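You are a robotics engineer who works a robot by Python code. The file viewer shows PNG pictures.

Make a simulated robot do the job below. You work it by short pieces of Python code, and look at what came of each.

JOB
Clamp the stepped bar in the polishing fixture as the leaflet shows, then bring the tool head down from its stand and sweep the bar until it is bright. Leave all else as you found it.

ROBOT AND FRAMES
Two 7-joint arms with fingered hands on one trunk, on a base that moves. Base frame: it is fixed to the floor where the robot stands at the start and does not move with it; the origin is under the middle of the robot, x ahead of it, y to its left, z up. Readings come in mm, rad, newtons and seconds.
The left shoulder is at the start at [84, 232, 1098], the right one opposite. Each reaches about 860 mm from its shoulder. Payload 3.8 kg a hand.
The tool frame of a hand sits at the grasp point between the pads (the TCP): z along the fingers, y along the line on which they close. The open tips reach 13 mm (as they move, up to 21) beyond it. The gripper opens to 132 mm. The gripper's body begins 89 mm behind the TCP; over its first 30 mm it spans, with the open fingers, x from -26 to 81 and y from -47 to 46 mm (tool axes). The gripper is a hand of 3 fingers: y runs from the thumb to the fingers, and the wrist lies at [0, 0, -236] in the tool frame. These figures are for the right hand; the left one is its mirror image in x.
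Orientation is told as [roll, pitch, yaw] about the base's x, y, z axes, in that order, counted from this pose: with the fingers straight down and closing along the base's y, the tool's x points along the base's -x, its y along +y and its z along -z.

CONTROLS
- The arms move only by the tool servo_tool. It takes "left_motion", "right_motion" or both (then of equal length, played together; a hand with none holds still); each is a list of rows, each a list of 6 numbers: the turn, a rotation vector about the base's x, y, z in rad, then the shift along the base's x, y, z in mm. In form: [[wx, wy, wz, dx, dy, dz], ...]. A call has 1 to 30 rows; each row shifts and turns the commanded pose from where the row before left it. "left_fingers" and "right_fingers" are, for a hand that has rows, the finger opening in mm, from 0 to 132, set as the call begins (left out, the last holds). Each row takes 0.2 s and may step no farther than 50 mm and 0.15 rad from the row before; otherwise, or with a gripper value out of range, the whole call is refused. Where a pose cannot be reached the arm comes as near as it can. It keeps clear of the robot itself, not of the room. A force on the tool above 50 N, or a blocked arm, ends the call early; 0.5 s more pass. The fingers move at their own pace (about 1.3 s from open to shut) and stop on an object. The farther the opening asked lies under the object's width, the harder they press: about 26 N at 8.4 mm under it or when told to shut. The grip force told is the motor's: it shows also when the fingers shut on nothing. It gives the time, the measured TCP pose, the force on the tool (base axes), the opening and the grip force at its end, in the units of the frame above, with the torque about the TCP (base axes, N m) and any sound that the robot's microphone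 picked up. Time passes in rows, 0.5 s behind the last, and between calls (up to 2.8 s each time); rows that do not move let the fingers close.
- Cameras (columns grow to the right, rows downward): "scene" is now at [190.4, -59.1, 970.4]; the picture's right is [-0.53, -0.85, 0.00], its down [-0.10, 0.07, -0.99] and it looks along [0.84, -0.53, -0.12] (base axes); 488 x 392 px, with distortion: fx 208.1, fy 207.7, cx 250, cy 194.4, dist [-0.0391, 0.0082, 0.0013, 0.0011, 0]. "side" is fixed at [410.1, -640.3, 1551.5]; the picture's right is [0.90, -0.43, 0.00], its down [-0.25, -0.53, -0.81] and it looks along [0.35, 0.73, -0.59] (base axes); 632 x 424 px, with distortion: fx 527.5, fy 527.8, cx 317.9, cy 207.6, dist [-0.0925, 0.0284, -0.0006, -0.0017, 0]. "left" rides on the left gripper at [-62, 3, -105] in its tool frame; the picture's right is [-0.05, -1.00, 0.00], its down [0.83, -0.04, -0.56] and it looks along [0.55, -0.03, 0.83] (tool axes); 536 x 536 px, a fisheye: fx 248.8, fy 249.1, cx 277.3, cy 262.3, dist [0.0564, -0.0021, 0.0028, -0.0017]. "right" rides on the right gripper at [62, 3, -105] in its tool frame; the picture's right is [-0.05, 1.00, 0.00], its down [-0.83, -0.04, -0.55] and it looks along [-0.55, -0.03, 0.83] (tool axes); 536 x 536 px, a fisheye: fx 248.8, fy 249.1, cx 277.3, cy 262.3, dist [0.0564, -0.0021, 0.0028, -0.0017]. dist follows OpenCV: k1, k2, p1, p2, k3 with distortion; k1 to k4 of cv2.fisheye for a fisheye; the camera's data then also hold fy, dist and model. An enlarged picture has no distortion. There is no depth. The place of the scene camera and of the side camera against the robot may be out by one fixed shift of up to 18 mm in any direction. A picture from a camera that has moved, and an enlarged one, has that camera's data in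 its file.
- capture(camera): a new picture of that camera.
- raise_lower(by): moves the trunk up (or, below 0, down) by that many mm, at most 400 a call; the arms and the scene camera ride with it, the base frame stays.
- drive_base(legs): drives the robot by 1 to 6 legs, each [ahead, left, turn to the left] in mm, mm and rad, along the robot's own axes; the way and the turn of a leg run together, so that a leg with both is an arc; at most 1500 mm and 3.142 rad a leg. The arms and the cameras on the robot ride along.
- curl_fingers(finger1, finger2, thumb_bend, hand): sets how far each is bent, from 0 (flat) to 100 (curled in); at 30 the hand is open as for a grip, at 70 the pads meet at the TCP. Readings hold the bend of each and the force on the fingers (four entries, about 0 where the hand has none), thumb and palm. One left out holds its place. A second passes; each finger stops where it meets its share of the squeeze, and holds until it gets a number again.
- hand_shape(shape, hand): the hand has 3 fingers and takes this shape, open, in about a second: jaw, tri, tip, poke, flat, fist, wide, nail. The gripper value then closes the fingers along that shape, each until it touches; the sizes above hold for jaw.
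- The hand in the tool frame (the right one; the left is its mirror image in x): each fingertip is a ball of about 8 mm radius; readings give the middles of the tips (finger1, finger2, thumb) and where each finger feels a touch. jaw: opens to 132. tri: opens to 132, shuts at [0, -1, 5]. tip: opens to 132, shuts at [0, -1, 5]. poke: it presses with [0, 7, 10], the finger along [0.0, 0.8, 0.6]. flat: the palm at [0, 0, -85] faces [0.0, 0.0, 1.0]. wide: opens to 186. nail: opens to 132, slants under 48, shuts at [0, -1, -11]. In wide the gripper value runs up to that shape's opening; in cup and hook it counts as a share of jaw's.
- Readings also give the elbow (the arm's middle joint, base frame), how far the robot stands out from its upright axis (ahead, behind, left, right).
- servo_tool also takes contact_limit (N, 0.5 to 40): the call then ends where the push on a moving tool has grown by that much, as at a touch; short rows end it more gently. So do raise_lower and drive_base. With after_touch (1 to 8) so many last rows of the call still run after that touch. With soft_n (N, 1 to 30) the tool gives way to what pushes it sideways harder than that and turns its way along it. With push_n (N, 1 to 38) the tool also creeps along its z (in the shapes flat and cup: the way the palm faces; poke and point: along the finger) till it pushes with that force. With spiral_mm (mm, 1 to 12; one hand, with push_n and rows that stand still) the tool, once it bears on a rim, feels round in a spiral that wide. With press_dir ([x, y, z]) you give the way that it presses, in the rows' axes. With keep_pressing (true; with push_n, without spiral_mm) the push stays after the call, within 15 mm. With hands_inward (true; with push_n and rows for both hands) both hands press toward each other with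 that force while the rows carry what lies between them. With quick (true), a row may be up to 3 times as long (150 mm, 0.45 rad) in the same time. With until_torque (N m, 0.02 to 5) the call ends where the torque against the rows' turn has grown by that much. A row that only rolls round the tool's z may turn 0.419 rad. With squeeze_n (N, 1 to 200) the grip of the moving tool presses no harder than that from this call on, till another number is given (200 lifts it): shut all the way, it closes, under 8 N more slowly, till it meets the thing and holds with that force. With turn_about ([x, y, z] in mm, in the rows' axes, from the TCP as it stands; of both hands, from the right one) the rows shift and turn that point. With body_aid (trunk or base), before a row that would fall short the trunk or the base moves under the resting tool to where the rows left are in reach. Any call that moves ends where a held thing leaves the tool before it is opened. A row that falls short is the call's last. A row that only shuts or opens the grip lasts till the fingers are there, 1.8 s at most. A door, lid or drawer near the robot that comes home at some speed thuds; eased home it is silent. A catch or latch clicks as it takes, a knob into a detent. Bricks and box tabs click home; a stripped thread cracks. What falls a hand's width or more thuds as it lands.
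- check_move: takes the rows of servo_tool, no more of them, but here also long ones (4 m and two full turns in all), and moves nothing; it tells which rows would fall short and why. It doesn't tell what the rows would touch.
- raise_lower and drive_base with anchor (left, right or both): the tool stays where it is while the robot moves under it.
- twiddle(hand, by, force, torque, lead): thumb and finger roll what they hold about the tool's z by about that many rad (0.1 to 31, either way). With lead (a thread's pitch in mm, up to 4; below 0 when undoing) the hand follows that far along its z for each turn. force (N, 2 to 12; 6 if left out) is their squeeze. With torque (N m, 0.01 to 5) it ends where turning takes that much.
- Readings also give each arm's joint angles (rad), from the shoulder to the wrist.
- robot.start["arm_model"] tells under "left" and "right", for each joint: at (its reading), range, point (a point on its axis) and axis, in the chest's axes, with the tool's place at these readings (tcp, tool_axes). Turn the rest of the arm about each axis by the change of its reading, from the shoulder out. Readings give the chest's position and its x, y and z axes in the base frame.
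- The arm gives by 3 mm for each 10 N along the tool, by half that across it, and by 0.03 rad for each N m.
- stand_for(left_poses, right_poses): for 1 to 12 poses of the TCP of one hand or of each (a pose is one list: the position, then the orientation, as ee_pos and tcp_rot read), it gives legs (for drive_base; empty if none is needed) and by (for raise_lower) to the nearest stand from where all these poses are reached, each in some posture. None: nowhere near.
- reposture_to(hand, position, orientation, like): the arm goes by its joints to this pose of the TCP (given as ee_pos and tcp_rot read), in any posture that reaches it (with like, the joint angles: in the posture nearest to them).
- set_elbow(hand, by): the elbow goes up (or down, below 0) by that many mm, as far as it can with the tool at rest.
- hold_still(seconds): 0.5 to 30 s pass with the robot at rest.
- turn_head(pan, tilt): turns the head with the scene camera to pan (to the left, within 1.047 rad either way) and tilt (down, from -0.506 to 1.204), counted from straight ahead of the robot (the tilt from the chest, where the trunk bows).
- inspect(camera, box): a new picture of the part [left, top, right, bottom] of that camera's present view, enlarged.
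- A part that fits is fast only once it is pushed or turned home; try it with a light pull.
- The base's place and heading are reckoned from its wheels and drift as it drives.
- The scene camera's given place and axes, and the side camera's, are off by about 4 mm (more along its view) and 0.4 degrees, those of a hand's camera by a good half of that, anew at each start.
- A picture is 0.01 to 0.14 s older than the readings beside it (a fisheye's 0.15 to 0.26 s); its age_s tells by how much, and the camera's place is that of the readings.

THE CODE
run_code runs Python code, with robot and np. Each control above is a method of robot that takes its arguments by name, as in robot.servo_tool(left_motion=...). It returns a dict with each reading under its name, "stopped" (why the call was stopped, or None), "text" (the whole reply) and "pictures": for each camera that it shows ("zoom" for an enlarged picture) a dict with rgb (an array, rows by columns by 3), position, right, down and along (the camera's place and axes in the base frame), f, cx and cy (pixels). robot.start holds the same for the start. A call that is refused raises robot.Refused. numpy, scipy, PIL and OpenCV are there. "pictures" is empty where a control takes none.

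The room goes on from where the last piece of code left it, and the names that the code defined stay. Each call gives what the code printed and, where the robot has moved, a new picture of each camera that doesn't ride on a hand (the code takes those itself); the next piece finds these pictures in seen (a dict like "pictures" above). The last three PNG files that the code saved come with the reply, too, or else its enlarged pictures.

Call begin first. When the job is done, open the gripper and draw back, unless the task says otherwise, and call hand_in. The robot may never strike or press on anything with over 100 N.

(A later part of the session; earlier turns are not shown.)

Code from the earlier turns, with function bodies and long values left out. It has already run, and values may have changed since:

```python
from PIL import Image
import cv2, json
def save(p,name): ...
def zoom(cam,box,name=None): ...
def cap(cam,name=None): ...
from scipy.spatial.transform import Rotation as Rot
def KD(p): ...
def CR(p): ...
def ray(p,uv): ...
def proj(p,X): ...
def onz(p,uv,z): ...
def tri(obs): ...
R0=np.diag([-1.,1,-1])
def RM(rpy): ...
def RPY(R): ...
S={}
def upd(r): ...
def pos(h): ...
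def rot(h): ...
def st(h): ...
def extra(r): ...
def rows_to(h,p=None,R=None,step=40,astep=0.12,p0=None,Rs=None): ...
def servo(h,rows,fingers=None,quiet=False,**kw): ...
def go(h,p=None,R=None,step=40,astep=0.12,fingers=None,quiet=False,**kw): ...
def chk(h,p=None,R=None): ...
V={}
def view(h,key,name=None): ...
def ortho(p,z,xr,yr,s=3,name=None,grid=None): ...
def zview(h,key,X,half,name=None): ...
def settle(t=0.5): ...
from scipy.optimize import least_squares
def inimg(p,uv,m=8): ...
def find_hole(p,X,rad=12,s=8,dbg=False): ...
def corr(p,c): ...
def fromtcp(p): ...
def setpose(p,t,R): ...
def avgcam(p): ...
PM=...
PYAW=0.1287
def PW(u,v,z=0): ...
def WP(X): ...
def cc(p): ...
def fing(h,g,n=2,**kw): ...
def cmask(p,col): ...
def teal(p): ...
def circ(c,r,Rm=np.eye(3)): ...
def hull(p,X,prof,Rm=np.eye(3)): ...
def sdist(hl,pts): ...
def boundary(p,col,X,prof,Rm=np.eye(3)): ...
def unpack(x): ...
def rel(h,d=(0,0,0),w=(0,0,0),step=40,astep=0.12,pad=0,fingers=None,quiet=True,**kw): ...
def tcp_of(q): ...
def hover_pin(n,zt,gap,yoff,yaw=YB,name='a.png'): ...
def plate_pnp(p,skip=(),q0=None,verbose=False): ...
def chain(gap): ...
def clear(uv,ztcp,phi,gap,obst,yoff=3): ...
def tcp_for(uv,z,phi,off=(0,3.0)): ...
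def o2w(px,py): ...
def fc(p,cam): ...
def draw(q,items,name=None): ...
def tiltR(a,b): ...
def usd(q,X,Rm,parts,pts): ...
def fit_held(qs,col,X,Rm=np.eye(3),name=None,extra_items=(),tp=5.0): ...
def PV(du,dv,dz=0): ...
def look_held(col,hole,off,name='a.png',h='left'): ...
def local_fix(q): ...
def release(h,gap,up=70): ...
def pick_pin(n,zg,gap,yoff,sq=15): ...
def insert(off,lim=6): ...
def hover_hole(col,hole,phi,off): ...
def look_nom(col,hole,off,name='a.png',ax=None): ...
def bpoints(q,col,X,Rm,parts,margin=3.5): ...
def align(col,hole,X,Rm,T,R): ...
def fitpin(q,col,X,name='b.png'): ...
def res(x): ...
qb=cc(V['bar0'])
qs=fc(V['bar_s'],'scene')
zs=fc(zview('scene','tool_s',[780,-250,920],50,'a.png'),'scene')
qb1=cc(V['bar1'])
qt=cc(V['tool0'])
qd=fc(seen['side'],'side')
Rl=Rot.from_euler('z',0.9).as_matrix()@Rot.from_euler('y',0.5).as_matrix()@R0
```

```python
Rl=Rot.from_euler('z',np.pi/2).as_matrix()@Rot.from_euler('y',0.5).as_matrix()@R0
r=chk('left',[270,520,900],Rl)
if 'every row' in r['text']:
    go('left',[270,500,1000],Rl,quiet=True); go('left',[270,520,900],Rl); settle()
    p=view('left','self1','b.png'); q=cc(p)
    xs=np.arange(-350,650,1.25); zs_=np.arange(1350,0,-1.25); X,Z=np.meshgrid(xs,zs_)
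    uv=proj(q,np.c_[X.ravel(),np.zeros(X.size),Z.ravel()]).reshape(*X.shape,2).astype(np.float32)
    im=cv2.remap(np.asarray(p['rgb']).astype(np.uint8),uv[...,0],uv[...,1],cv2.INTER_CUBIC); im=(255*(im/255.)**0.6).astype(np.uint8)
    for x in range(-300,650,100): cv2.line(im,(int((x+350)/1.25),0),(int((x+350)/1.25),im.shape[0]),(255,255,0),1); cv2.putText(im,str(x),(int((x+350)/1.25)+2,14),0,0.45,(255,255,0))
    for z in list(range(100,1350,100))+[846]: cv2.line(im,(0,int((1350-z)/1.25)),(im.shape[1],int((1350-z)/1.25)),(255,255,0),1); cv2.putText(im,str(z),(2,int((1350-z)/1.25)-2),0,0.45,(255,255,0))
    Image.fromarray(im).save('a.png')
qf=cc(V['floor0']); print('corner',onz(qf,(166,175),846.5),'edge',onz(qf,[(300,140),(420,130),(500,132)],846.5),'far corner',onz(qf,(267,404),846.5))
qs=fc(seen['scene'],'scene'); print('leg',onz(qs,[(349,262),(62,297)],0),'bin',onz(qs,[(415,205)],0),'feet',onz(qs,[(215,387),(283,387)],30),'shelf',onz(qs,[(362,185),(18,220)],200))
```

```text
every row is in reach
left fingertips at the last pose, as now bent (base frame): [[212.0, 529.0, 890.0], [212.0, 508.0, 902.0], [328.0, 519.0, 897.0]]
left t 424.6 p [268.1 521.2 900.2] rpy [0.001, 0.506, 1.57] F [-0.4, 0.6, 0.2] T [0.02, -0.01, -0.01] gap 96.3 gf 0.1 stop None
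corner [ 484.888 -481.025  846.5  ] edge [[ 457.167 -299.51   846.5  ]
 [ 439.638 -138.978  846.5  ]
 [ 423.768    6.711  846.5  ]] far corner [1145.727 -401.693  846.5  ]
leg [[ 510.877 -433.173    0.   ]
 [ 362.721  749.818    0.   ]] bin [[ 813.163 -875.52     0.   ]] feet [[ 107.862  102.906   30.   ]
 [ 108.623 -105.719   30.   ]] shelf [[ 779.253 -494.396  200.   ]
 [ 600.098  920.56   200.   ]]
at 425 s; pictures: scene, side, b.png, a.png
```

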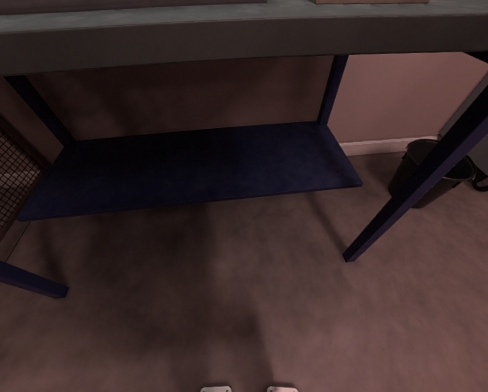

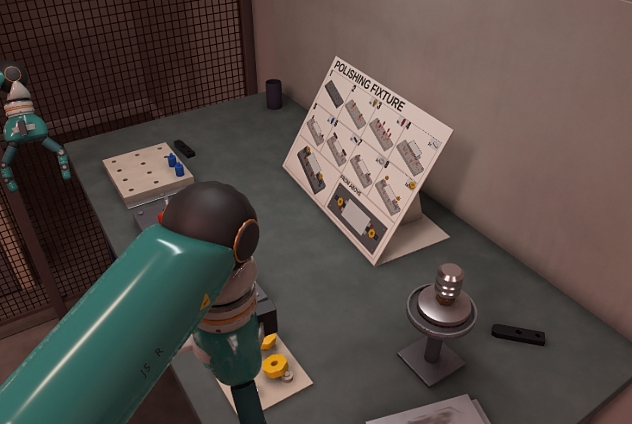

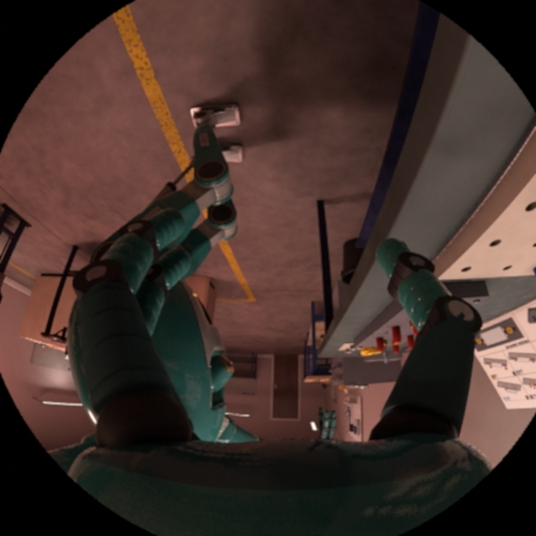

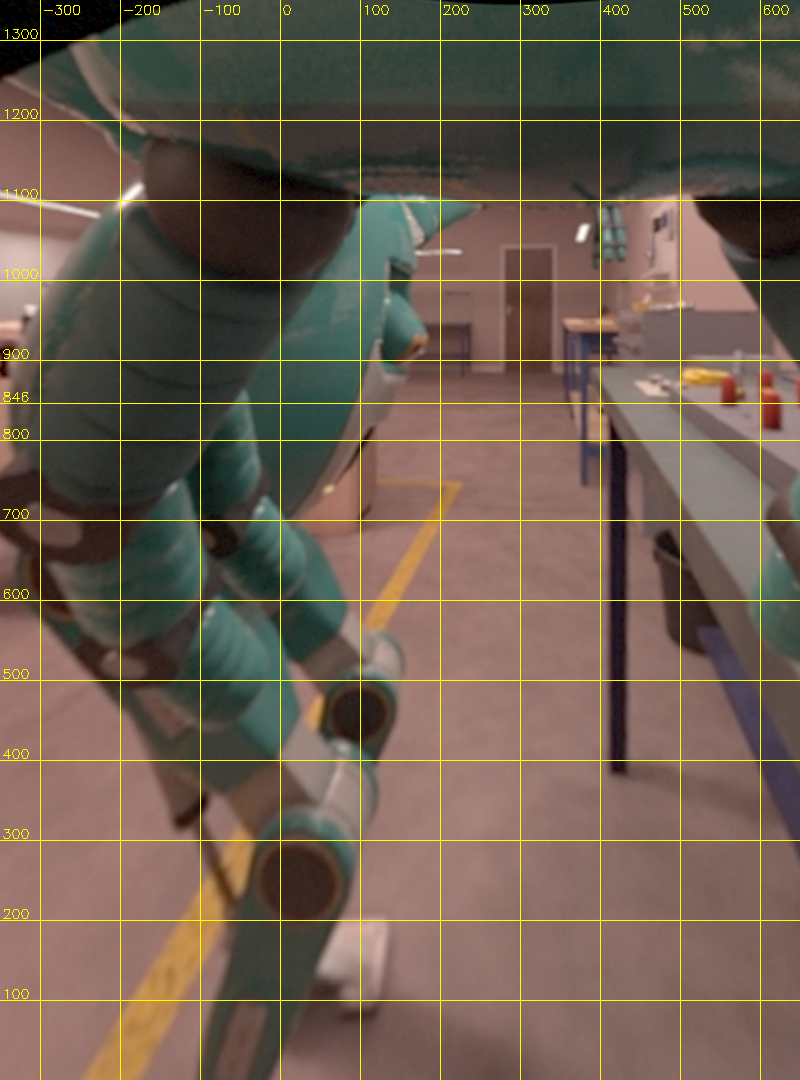

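```python
DR={'R':np.eye(3),'t':np.zeros(3)}
def pos(h): return DR['R']@np.array(S[h+'_ee_pos'],float)+DR['t']
def rot(h): return DR['R']@RM(S[h+'_tcp_rot'])
def wpic(p,cam):
    p=dict(p)
    if cam!='side':
        p['position']=DR['R']@np.array(p['position'])+DR['t']
        for k in('right','down','along'): p[k]=DR['R']@np.array(p[k])
    return p
def cap(cam,name=None):
    p=wpic(robot.capture(camera=cam)['pictures'][cam],cam)
    if name: save(p,name)
    return p
def zoom(cam,box,name=None):
    p=wpic(robot.inspect(camera=cam,box=box)['pictures']['zoom'],cam)
    if name: save(p,name)
    return p
def brows(rows): return [list(map(float,np.r_[DR['R'].T@np.array(x[:3],float),DR['R'].T@np.array(x[3:],float)])) for x in rows]
def servo(h,rows,fingers=None,quiet=False,**kw):
    a={h+'_motion':brows(rows)}
    if fingers is not None: a[h+'_fingers']=float(fingers)
    r=upd(robot.servo_tool(**a,**kw)); e=[l for l in extra(r) if not l.startswith('stopped in row') and 'joints allow' not in l]
    if e: print('  >>',e)
    if not quiet: st(h)
    return r
def base():
    x,y,a=S['robot x, y, heading']; p=DR['R']@[x,y,0]+DR['t']; return np.array([p[0],p[1],a+np.arctan2(DR['R'][1,0],DR['R'][0,0])])
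def drive_to(x,y,a,**kw):
    b=base(); legs=[]
    if abs(a-b[2])>0.01: legs.append([0,0,float(a-b[2])])
    else: a=b[2]
    d=np.array([x-b[0],y-b[1]]); c,s=np.cos(a),np.sin(a)
    if np.linalg.norm(d)>3: legs.append([float(c*d[0]+s*d[1]),float(-s*d[0]+c*d[1]),0])
    r=upd(robot.drive_base(legs=legs,**kw)); print('base',base(),r['stopped'],extra(r)); return r
go('left',[270,500,1020],Rl,quiet=True); go('left',[400,400,1050],[0,0,0],quiet=True)
go('right',[420,-330,1080],[0,0,0],quiet=True)
upd(robot.turn_head(pan=0.3,tilt=0.3))
drive_to(140,0,0.128); st('left'); st('right'); print(S['chest position'])
```

```text
base [135.8     0.1     0.126] None []
left t 434.2 p [ 482.4  451.  1050.8] rpy [-0.001, 0.005, 0.124] F [-0.1, -0.8, -0.8] T [-0.01, -0.04, -0.01] gap 96.3 gf 0.0 stop None
right t 434.2 p [ 593.8 -271.9 1079.1] rpy [0.005, -0.001, 0.128] F [0.8, 1.4, -0.2] T [0.0, -0.02, 0.0] gap 131.8 gf 0.0 stop None
[174.0, 7.0, 1084.1]
at 434 s; pictures: scene, side
```

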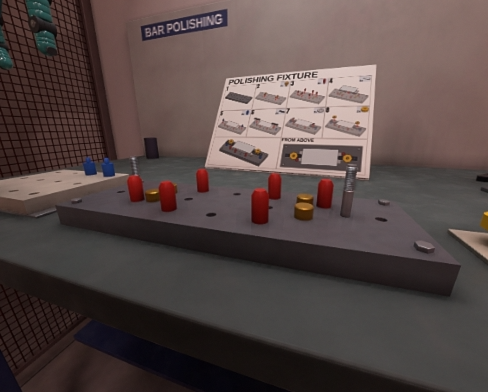

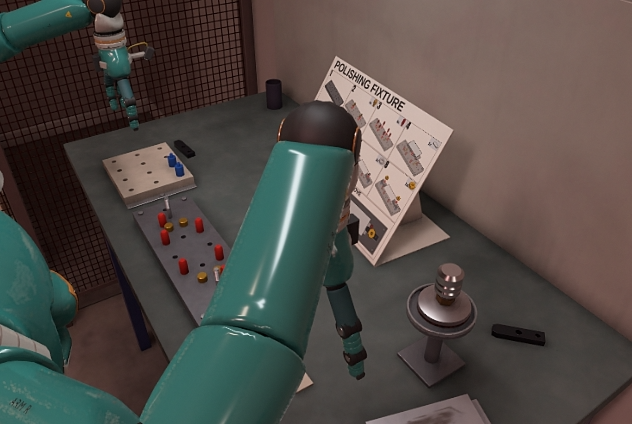

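```python
def chk(h,p=None,R=None):
    rows=rows_to(h,p,R,50,0.15)
    if len(rows)>30: rows=rows_to(h,p,R,150,0.45)
    r=robot.check_move(**{h+'_motion':brows(rows)}); print(r['text'].split('\n')[0]); return 'every row is in reach' in r['text']
def apply_drift(A,Bw):
    A=np.array(A)[:,:2];Bw=np.array(Bw)[:,:2]; a0=A.mean(0);b0=Bw.mean(0); Hm=(A-a0).T@(Bw-b0); th=np.arctan2(Hm[0,1]-Hm[1,0],Hm[0,0]+Hm[1,1])
    Rz=Rot.from_euler('z',th).as_matrix(); t=np.r_[b0,0]-Rz@np.r_[a0,0]
    print('drift: shift at plate',b0-a0,'rot',round(th,4),'res',np.abs((A@Rz[:2,:2].T+t[:2])-Bw).max(),len(A))
    DR['R']=Rz@DR['R']; DR['t']=Rz@DR['t']+t
def reloc(h,poses,holes=('d1','d2','d3','d4','b1','b2')):
    A=[];Bw=[]
    for p_,y_ in poses:
        go(h,p_,[0,0,y_],quiet=True); settle(); q=cc(zview(h,'rl',PW(*WP(p_)[:2]),135))
        for n in holes:
            f=find_hole(q,PW(*PM[n]),rad=20)
            if f: A.append(f[0]); Bw.append(PW(*PM[n]))
    apply_drift(A,Bw)
for y_ in(1.7,-1.44): chk('right',PW(0,0,110),[0,0,y_])
reloc('right',[(PW(-40,0,130),0.6),(PW(-20,0,120),1.2),(PW(0,0,110),1.7)])
print(S['right_joint angles'],S['right_elbow'])
chk('right',PW(0,0,30),[0,0,1.7]); chk('right',[727,-343,980],[0,0,-0.162]); save(V['rl'],'a.png')
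```

```text
every row is in reach
every row is in reach
drift: shift at plate [ 1.95 -0.16] rot 0.0006 res 0.6770348204886432 13
[2.398, 0.438, -1.433, 1.482, 1.962, -1.513, -1.599] [533.8, -123.0, 1217.3]
every row is in reach
every row is in reach
at 441 s; pictures: scene, side, a.png
```

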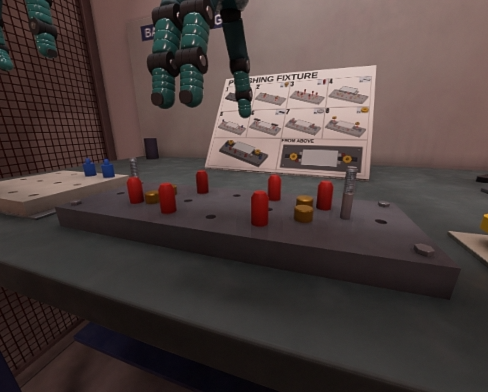

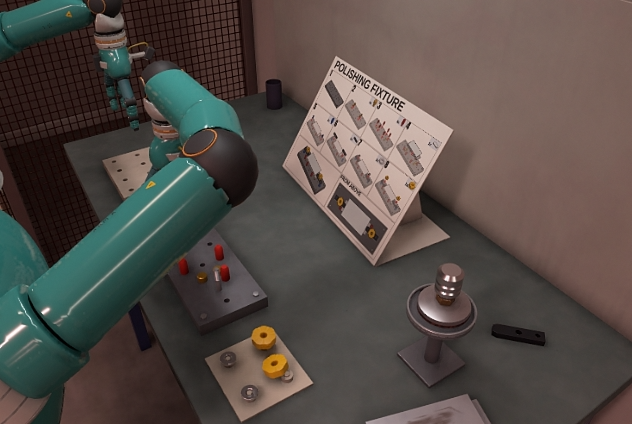

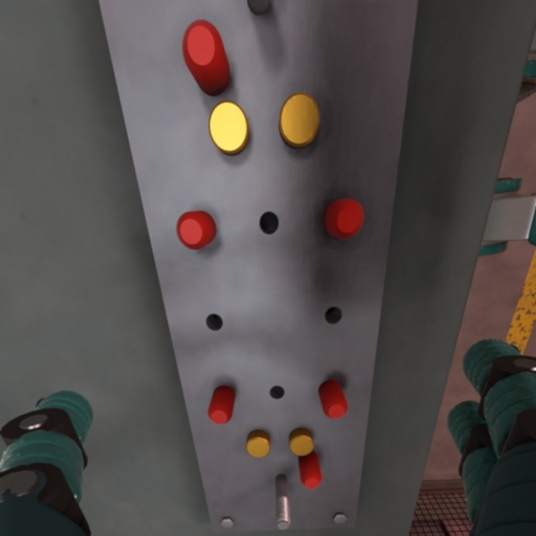

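```python
go('right',[570,-60,1010],[0,0,0.5],quiet=True)
go('right',[640,-340,990],[0,0,-0.162],fingers=84,quiet=True)
go('right',[727,-341.5,930],[0,0,-0.162],quiet=True); settle(); st('right')
z=zview('right','bar2',[720,-341,878],150,'a.png'); q=cc(z); T,R=tcp_of(q); print(T,RPY(R))
im=ortho(q,878.0,[620,840],[-400,-280],4,'b.png',20)
upd(robot.turn_head(pan=-0.75,tilt=0.15)); zview('scene',None,[727,-341,900],70,'c.png');
```

```text
right t 447.1 p [ 725.243 -341.648  929.7  ] rpy [-0.009, -0.002, -0.165] F [0.1, -0.3, -0.1] T [0.0, 0.06, 0.0] gap 82.2 gf 0.1 stop None
[ 725.436 -340.509  929.555] [-0.008 -0.002 -0.163]
at 449 s; pictures: scene, side, a.png, b.png, c.png
```

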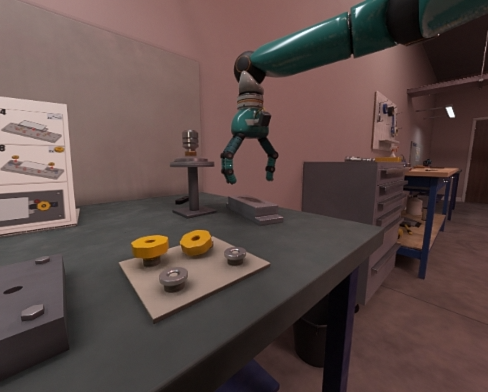

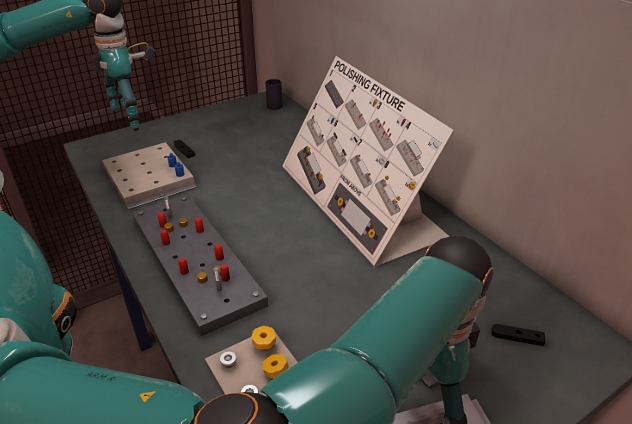

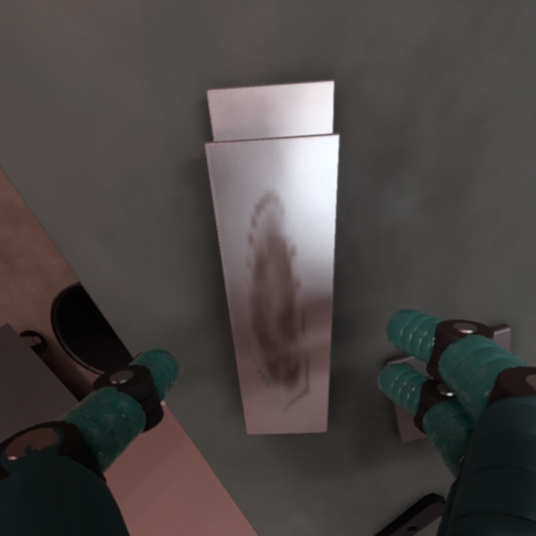

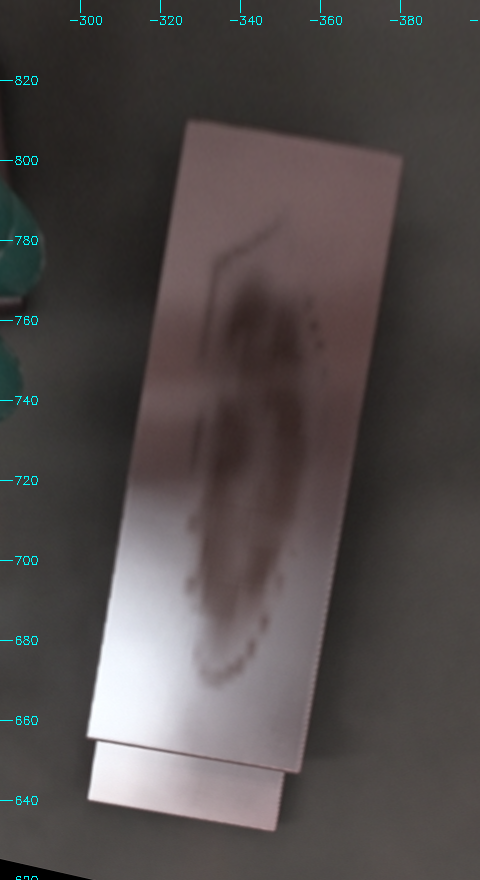

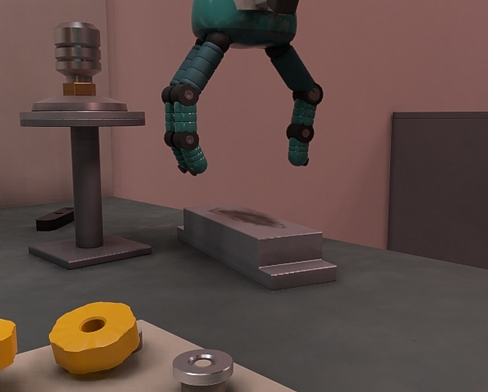

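```python
q2=cc(V['bar2'])
ob={('n','L','t'):[(qb,(392.5,305.5)),(qb1,(458.5,121)),(q2,(339.5,134.5))],('n','R','t'):[(qb,(298,294)),(qb1,(324,107)),(q2,(205,143.5))],
('n','L','s'):[(qb,(393,259.5)),(qb1,(465,53)),(q2,(334,80.5))],('n','R','s'):[(qb,(301,249)),(qb1,(333,39.5)),(q2,(207,89.5))],
('f','L','t'):[(qb,(339,498)),(qb1,(429,379.5)),(q2,(327,431))],('f','R','t'):[(qb,(268,492)),(qb1,(324,373)),(q2,(247,434))]}
def f(x):
    cx,cy,a,W,Lt,L,zt,zs_=x; e=np.array([np.cos(a),np.sin(a),0]); n=np.array([-np.sin(a),np.cos(a),0]); o=[]
    for (nf,lr,ts),l in ob.items():
        X=np.array([cx,cy,zt if ts=='t' else zs_])+e*(1 if nf=='f' else -1)*(Lt if ts=='t' else L)/2+n*(1 if lr=='L' else -1)*W/2
        for q,uv in l: o.append(proj(q,X)-uv)
    return np.ravel(o)
s=least_squares(f,[728,-341,-0.164,55,158,200,877,856]); print(s.x,s.fun.std())
BARC=s.x[:2]; BARA=s.x[2]; BARZ=s.x[6]
d=np.r_[BARC,BARZ-6]-T
w=Rot.from_matrix(RM([0,0,BARA])@R.T).as_rotvec()
rel('right',[d[0],d[1],0],w)
r=rel('right',[0,0,d[2]],step=5,contact_limit=5); settle(); st('right')
zview('right','bar3',[720,-341,878],150,'a.png'); print(tcp_of(cc(V['bar3']))[0])
zview('scene',None,[727,-341,880],45,'c.png');
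```

```text
[ 729.464 -341.491   -0.165   55.48   159.064  199.49   874.695  852.053] 0.8669060821778567
right t 452.8 p [ 730.543 -341.845  869.2  ] rpy [0.003, 0.002, -0.166] F [0.1, -0.3, -0.2] T [0.0, 0.01, 0.0] gap 82.2 gf 0.0 stop None
[ 730.489 -342.133  869.251]
at 453 s; pictures: scene, side, a.png, c.png
```

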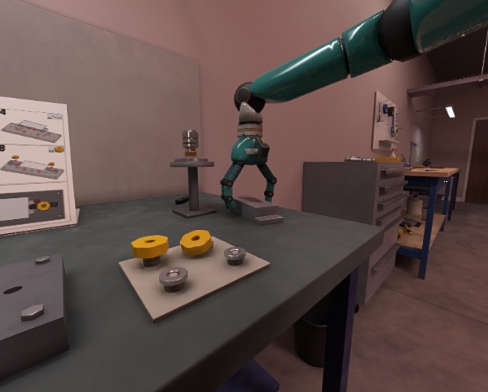

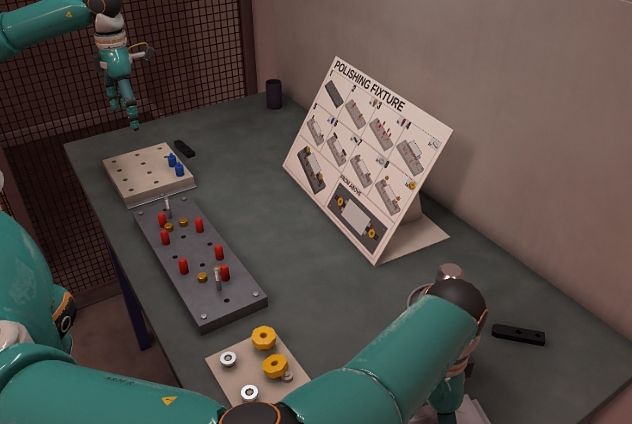

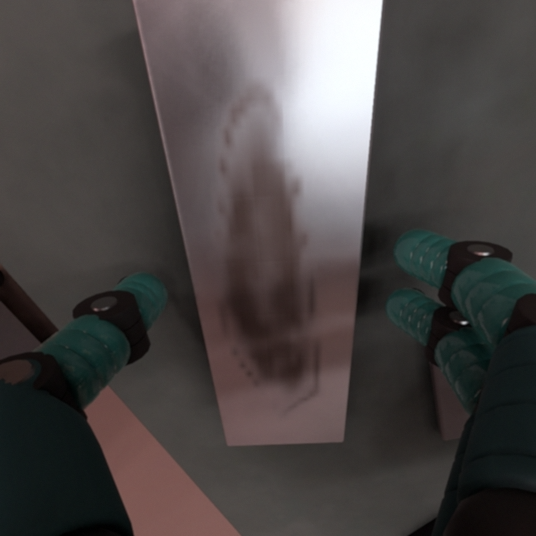

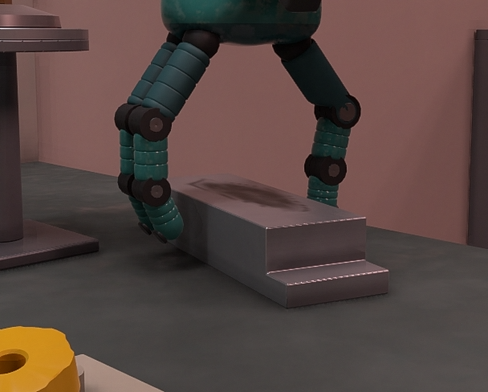

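```python
rel('right',[-0.8,0.5,-3]); 
fing('right',60,2,quiet=True); fing('right',0,1,squeeze_n=200); settle(); st('right'); print(S['right_fingertips'],S['right_finger forces'])
servo('right',[[0,0,0,0,0,3]]*8+[[0]*6]*3); print(S['right_fingertips'],S['right_finger forces'])
zview('scene',None,[727,-341,890],45,'c.png'); zview('right','bar4',pos('right')+[-10,0,0],170,'a.png');
```

```text
right t 456.0 p [ 728.543 -340.946  865.9  ] rpy [0.003, 0.002, -0.166] F [-0.2, 0.5, 0.3] T [0.01, 0.0, 0.0] gap 50.2 gf 26.1 stop None
right t 456.5 p [ 728.543 -340.946  865.9  ] rpy [0.003, 0.002, -0.166] F [0.4, 0.6, 0.6] T [0.0, -0.02, 0.02] gap 50.1 gf 26.0 stop None
[[11.4, 32.8, 4.7], [-11.3, 32.7, 5.2], [-0.4, -34.0, 4.0]] [12.5, 12.6, 0.0, 0.0, 24.6, 0.1]
right t 458.8 p [ 730.443 -341.745  889.9  ] rpy [0.003, 0.002, -0.166] F [0.2, -1.0, -8.6] T [-0.01, -0.01, -0.01] gap 50.3 gf 26.1 stop None
[[11.4, 32.8, 4.7], [-11.3, 32.7, 5.2], [-0.4, -34.0, 4.0]] [12.4, 12.4, 0.0, 0.0, 24.7, 0.0]
at 459 s; pictures: scene, side, c.png, a.png
```

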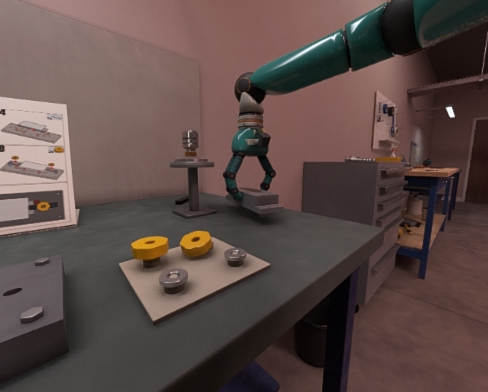

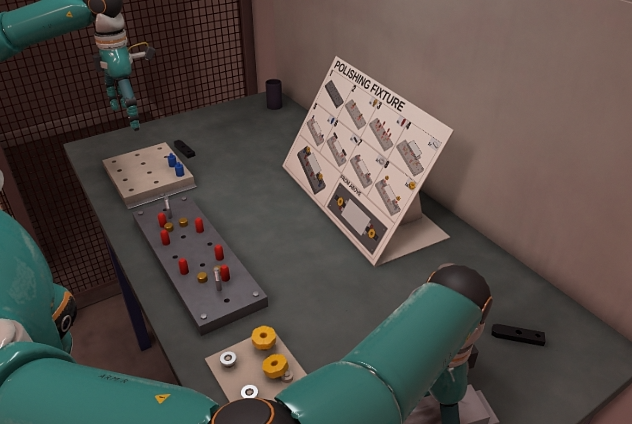

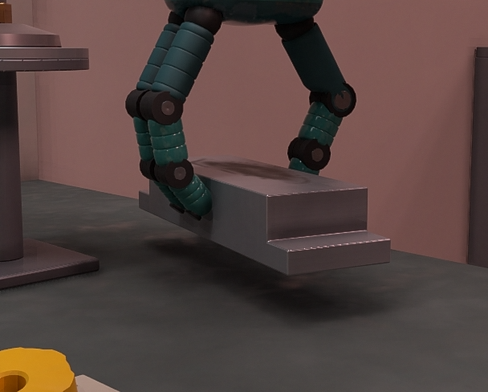

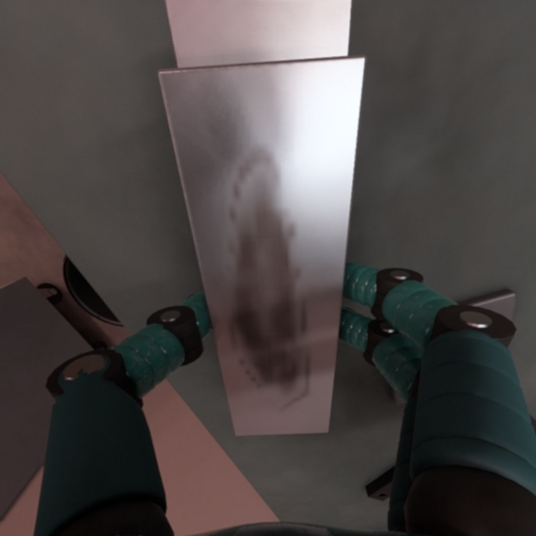

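```python
def bar_pose(q,uvs,X0,R0_):
    P=np.array([[-79.7,27.7,0],[-79.7,-27.7,0],[79.7,-27.7,0],[79.7,27.7,0]])
    f=lambda x: np.r_[(proj(q,X0+x[:3]+P@(Rot.from_rotvec(x[3:]).as_matrix()@R0_).T)-uvs).ravel()/0.5,x[3:]/0.02]
    s=least_squares(f,np.zeros(6),x_scale=[1,1,1,.01,.01,.01]); print('rms',s.fun[:8].std()*.5)
    return X0+s.x[:3],Rot.from_rotvec(s.x[3:]).as_matrix()@R0_
q=cc(V['bar4']); T,R=tcp_of(q)
Xb,Rb=bar_pose(q,np.array([(365.5,56.5),(159.5,71.5),(235,436),(329,433)]),T+[0,0,8],Rot.from_euler('z',BARA).as_matrix())
BT=(R.T@(Xb-T),R.T@Rb); print(BT[0],Rot.from_matrix(R0.T@BT[1]).as_rotvec())
go('right',[630,-335,900],step=20,quiet=True)
go('right',[620,-335,995],step=20,quiet=True)
go('right',[570,-100,995],[0,0,0.9],step=20,astep=0.07,quiet=True)
Rbt=Rot.from_euler('z',PYAW+np.pi/2).as_matrix(); Rt=Rbt@BT[1].T
print(RPY(Rt))
go('right',PW(0,0,120)-Rt@BT[0],Rt,step=20,astep=0.07)
go('right',PW(0,0,34+55)-Rt@BT[0],Rt,step=10); settle()
upd(robot.turn_head(pan=0.6,tilt=0.2))
zview('right','bar5',pos('right')+[0,-10,0],200,'a.png'); cap('scene','b.png'); zview('side','bar5d',PW(0,0,20),70,'c.png');
```

```text
rms 0.32207166706848367
[-0.371  0.244 -9.093] [-0.002 -0.014 -0.003]
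[0.002 0.014 1.702]
right t 469.0 p [531.537 169.036 976.4  ] rpy [0.006, 0.027, 1.704] F [-0.2, -0.5, -9.8] T [0.03, 0.01, -0.02] gap 50.0 gf 26.2 stop None
right t 470.3 p [534.635 172.738 949.1  ] rpy [0.001, 0.009, 1.701] F [0.4, -0.2, -8.3] T [-0.02, -0.02, 0.02] gap 50.0 gf 25.8 stop None
at 473 s; pictures: scene, side, a.png, b.png, c.png
```

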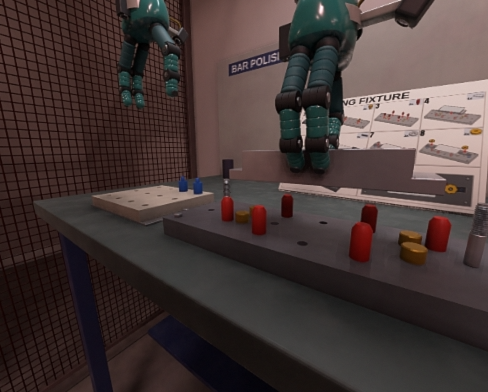

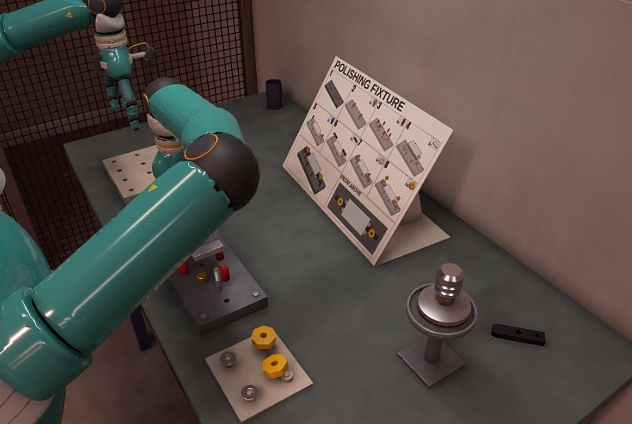

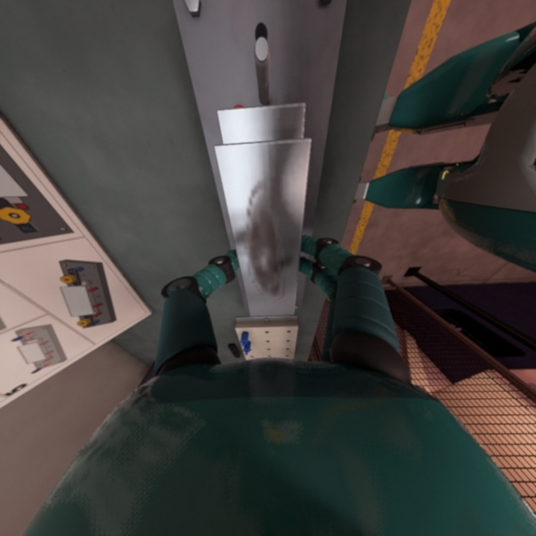

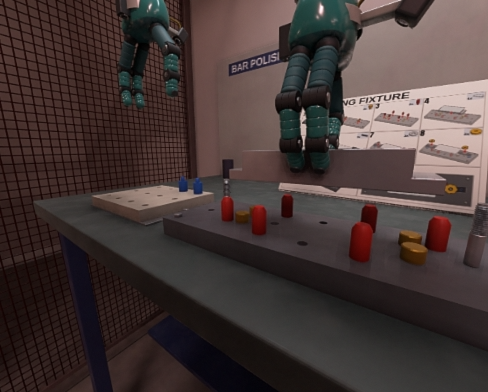

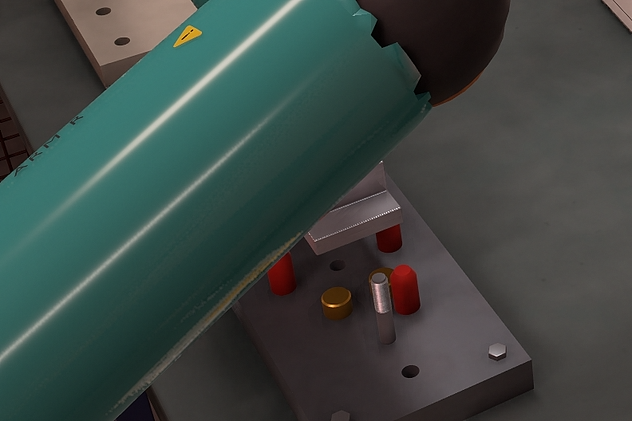

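```python
def bar_edges(X,Rb):
    E=[]
    for s in(28,-28): E.append(np.array([[-80,s,0],[80,s,0],[80,s,-22],[100,s,-22],[100,s,-34],[-100,s,-34],[-100,s,-22],[-80,s,-22]],float))
    for a,z in((80,0),(100,-22),(100,-34)):
        for sg in(1,-1): E.append(np.array([[sg*a,28,z],[sg*a,-28,z]],float))
    return [X+e@Rb.T for e in E]
def fixture_items():
    it=[(circ(PW(*uv),5),(0,255,255)) for n,uv in PM.items() if n[0] in 'db']
    it+=[(circ(PW(*uv,30),5.2),(0,255,255)) for n,uv in PM.items() if n[0]=='r']+[(circ(PW(s*128,0,51),4.3),(0,255,255)) for s in(1,-1)]
    return it
def draw(q,items,name=None,k=2,gam=0.75):
    im=cv2.resize(np.asarray(q['rgb']).astype(np.uint8),None,fx=k,fy=k,interpolation=cv2.INTER_CUBIC); im=(255*(im/255.)**gam).astype(np.uint8)
    for pts,col in items:
        if ((pts-q['position'])@CR(q)[:,2]).min()<10: continue
        cv2.polylines(im,[((proj(q,pts)*k+(k-1)/2)*16).astype(np.int32)],len(pts)>2,col,1,cv2.LINE_AA,4)
    if name: Image.fromarray(im).save(name)
    return im
q=cc(V['bar5']); T,R=tcp_of(q); d=PW(0,0,34+35)-(T+R@BT[0]); print(d)
rel('right',d,step=5,contact_limit=5); settle()
q=cc(zview('right','bar6',pos('right')+[10,-85,-30],130)); T,R=tcp_of(q); X=T+R@BT[0]; Rb=R@BT[1]; print(WP(X),Rot.from_matrix(Rbt.T@Rb).as_rotvec())
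it=fixture_items()+[(e,(0,255,0)) for e in bar_edges(X,Rb)]
draw(q,it,'a.png'); draw(fc(zview('scene','sc',PW(-10,0,30),150),'scene'),it,'b.png',3); draw(fc(zview('side','sd',PW(-80,0,20),40),'side'),it,'c.png');
```

```text
[ -1.431  -1.31  -21.894]
[-0.671  0.921 68.484] [-0.001 -0.005  0.002]
at 475 s; pictures: scene, side, a.png, b.png, c.png
```

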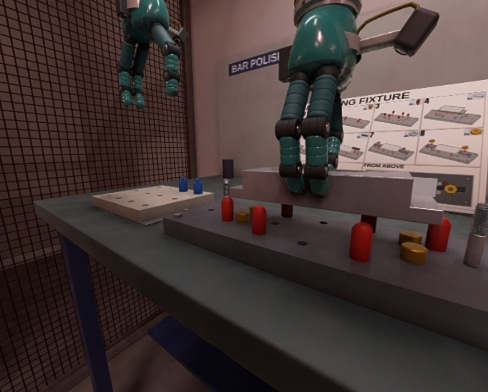

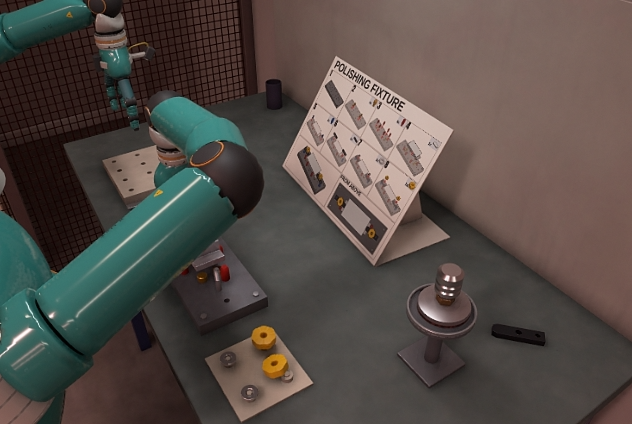

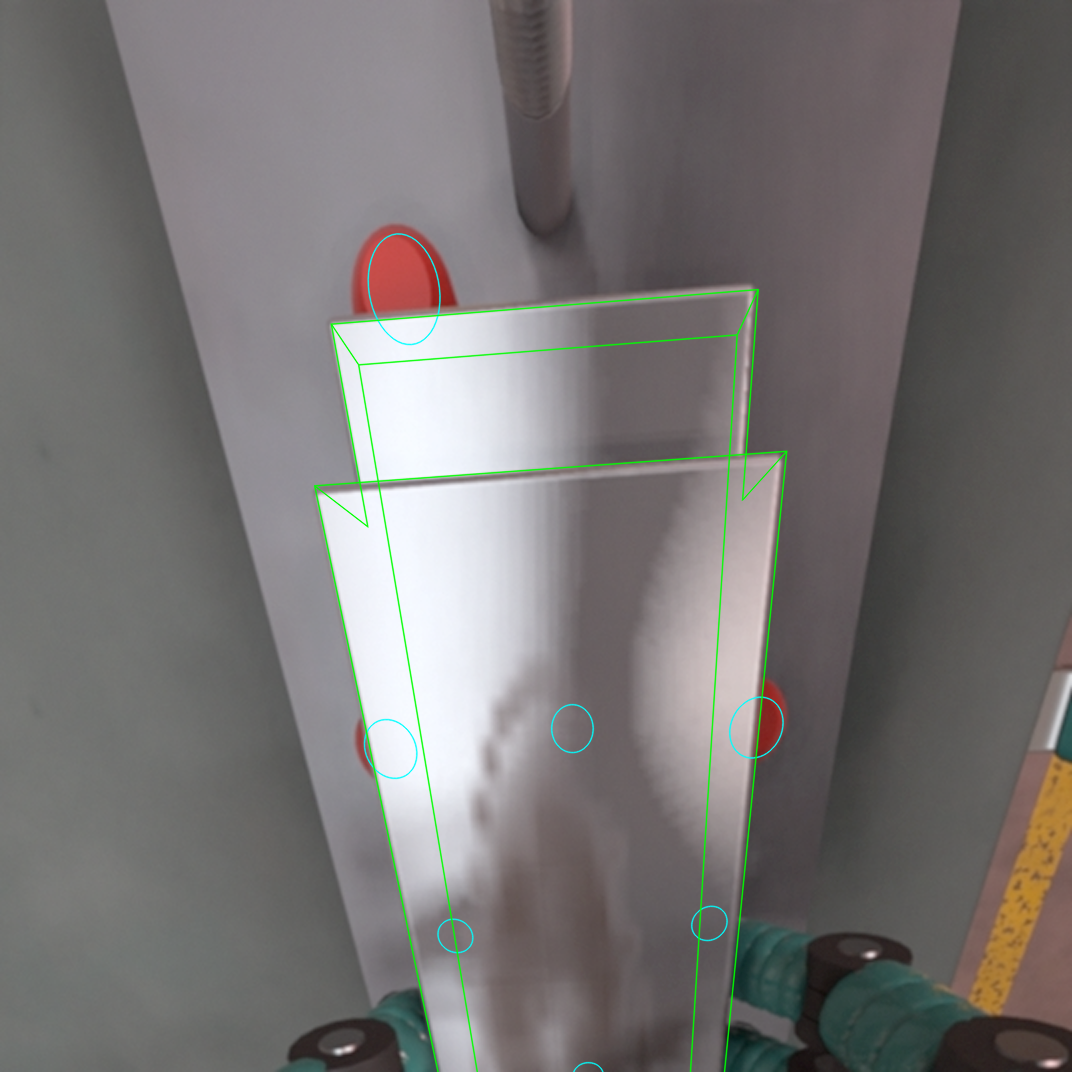

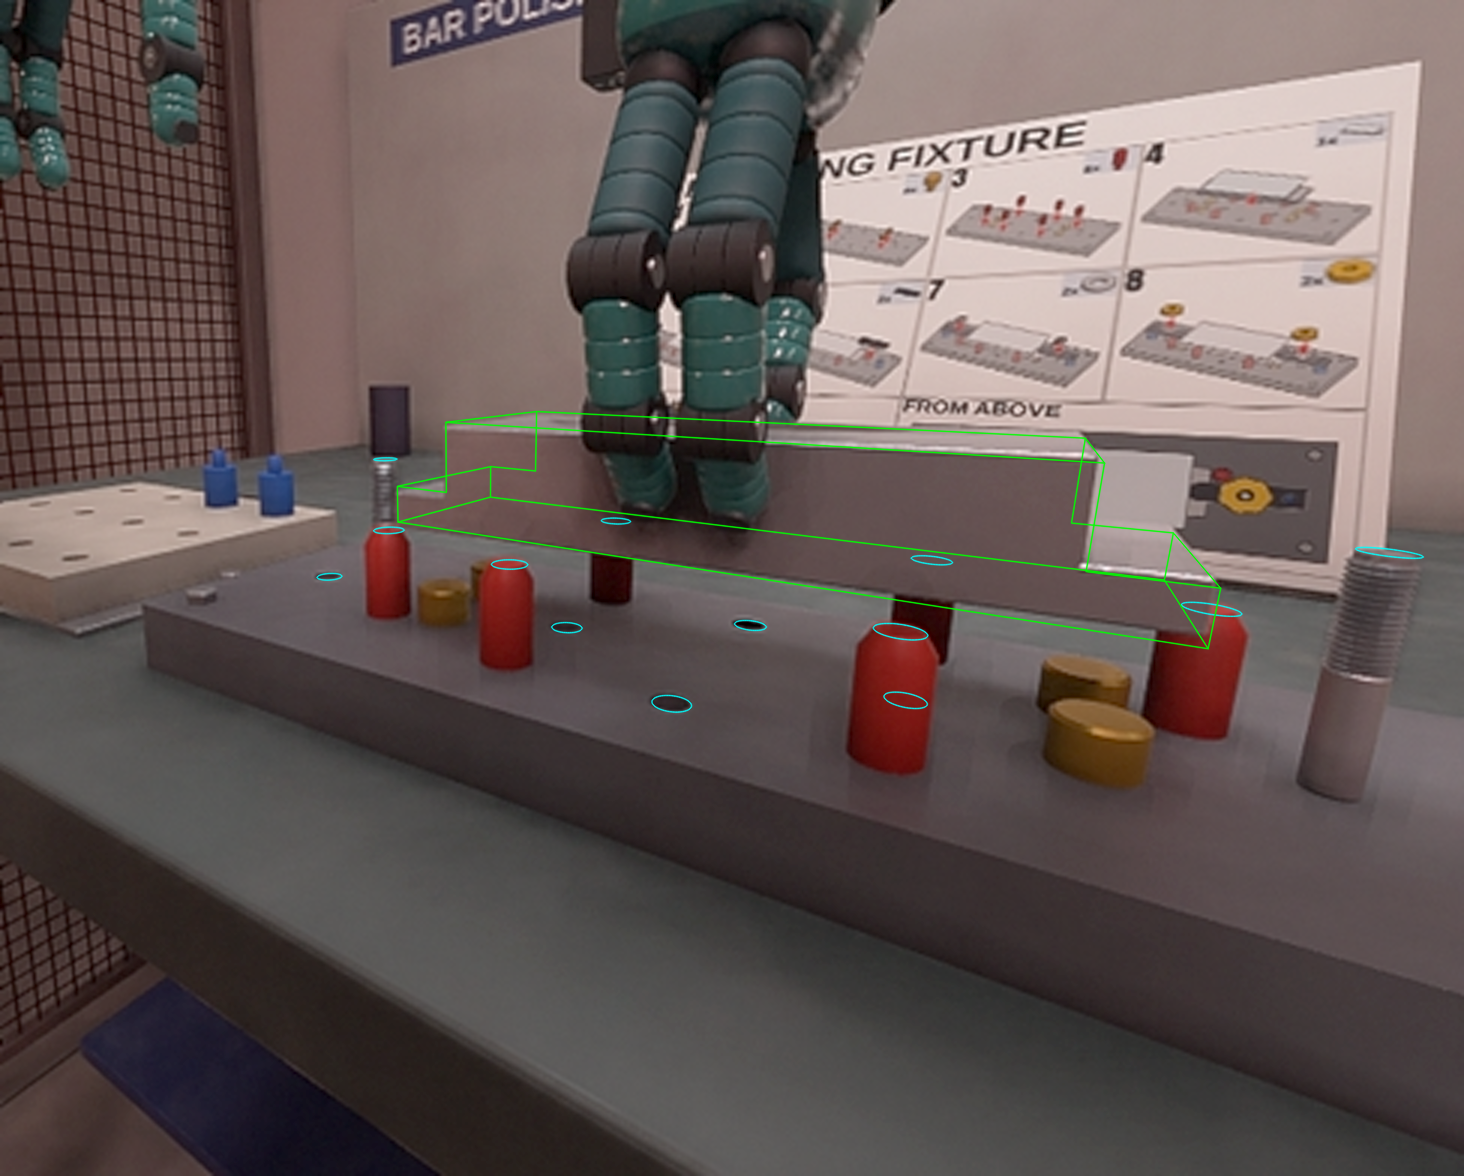

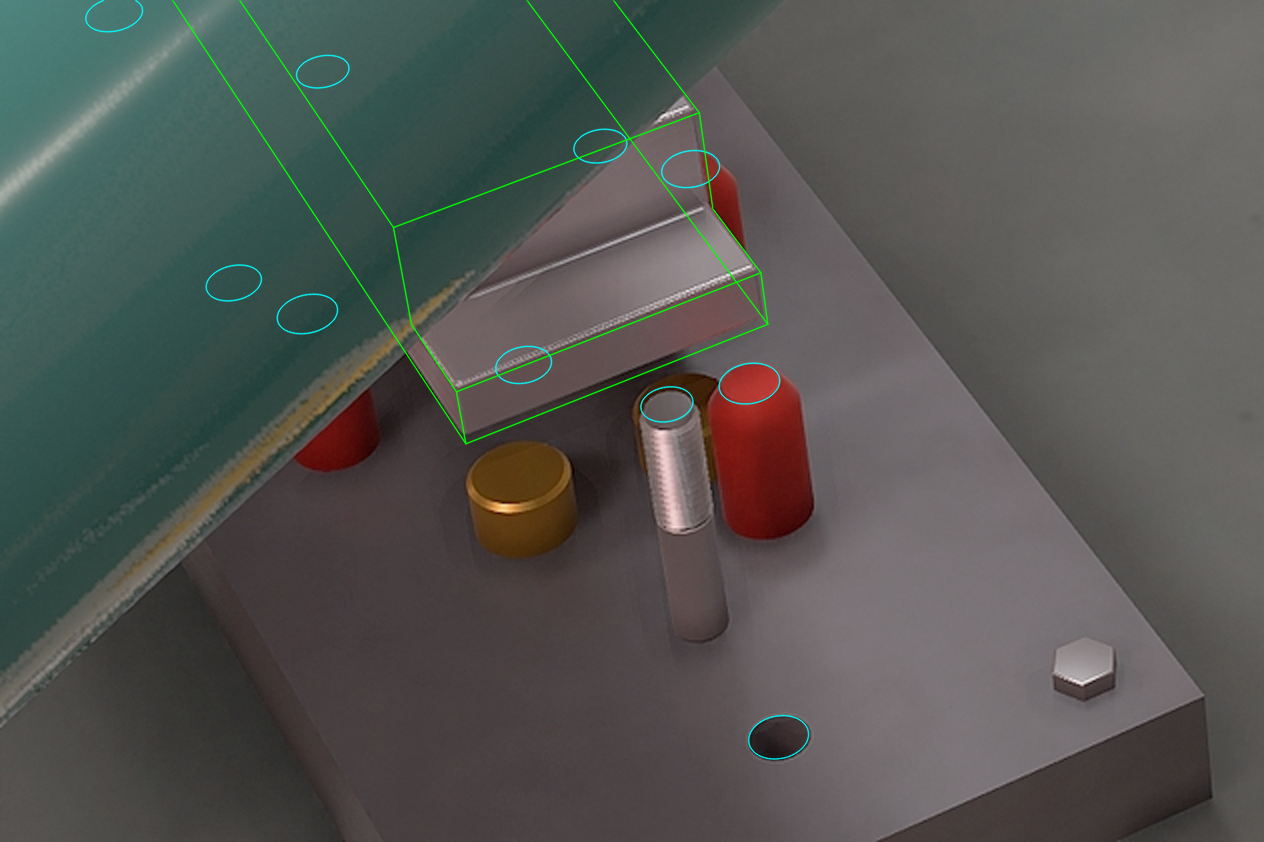

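```python
rel('right',PV(0.2,-0.6),[0.007,0,0])
r=servo('right',[[0,0,0,0,0,-1.5]]*20,contact_limit=12); settle(); st('right')
q=cc(zview('right','bar6',pos('right')+[10,-85,-30],130)); T,R=tcp_of(q); X=T+R@BT[0]; Rb=R@BT[1]; print(WP(X),Rot.from_matrix(Rbt.T@Rb).as_rotvec())
it=fixture_items()+[(e,(0,255,0)) for e in bar_edges(PW(0,0,46),Rbt)]
draw(fc(zview('scene','sc',PW(-10,0,30),150),'scene'),it,'b.png',2);
```

```text
right t 479.7 p [533.436 171.537 903.7  ] rpy [0.004, -0.001, 1.703] F [0.6, -0.5, -6.5] T [0.01, 0.02, -0.03] gap 50.0 gf 25.9 stop stopped in row 20 (right hand): the force on the tool changed by as much as was asked; the commanded pose now lies on the row's line, as far along as the tool got
right t 480.2 p [533.136 171.137 903.7  ] rpy [0.004, -0.001, 1.701] F [1.4, -1.1, -5.1] T [-0.01, 0.0, -0.03] gap 50.0 gf 25.8 stop None
[-0.942 -0.322 46.907] [ 0.001 -0.016  0.001]
at 480 s; pictures: scene, side, b.png
```

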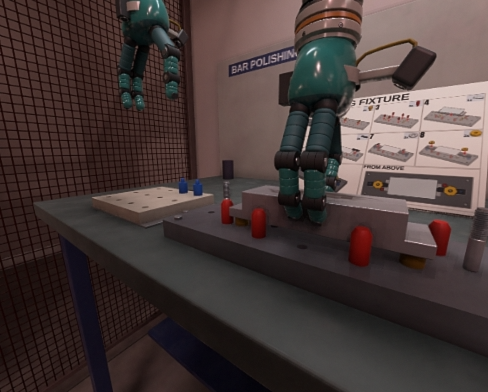

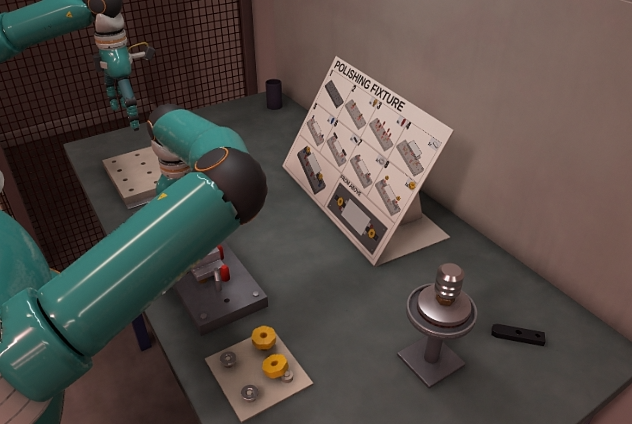

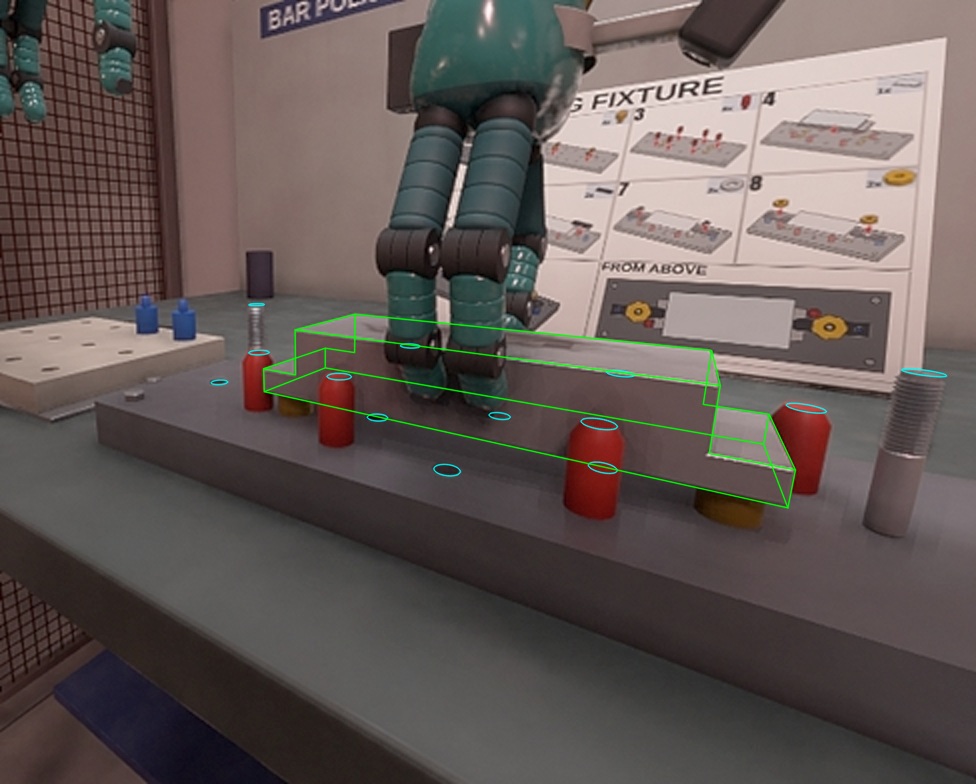

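```python
rel('right',[0,0,-1]); fing('right',56,3,quiet=True); fing('right',76,3)
rel('right',[0,0,30],step=6,contact_limit=6); rel('right',[0,0,70]); settle()
q=cc(zview('right','bar7',PW(-10,0,30),150)); draw(q,it,'a.png')
go('right',[560,-150,1030],[0,0,0.6],quiet=True)
zs=fc(zview('scene','sc',PW(-10,0,30),150),'scene'); draw(zs,[],'b.png',2)
zview('side',None,PW(0,0,20),75,'c.png');
```

```text
right t 483.0 p [531.836 171.936 902.9  ] rpy [0.002, -0.001, 1.703] F [-0.2, -0.6, 0.9] T [-0.01, 0.01, 0.0] gap 75.1 gf 0.0 stop None
at 488 s; pictures: scene, side, a.png, b.png, c.png
```

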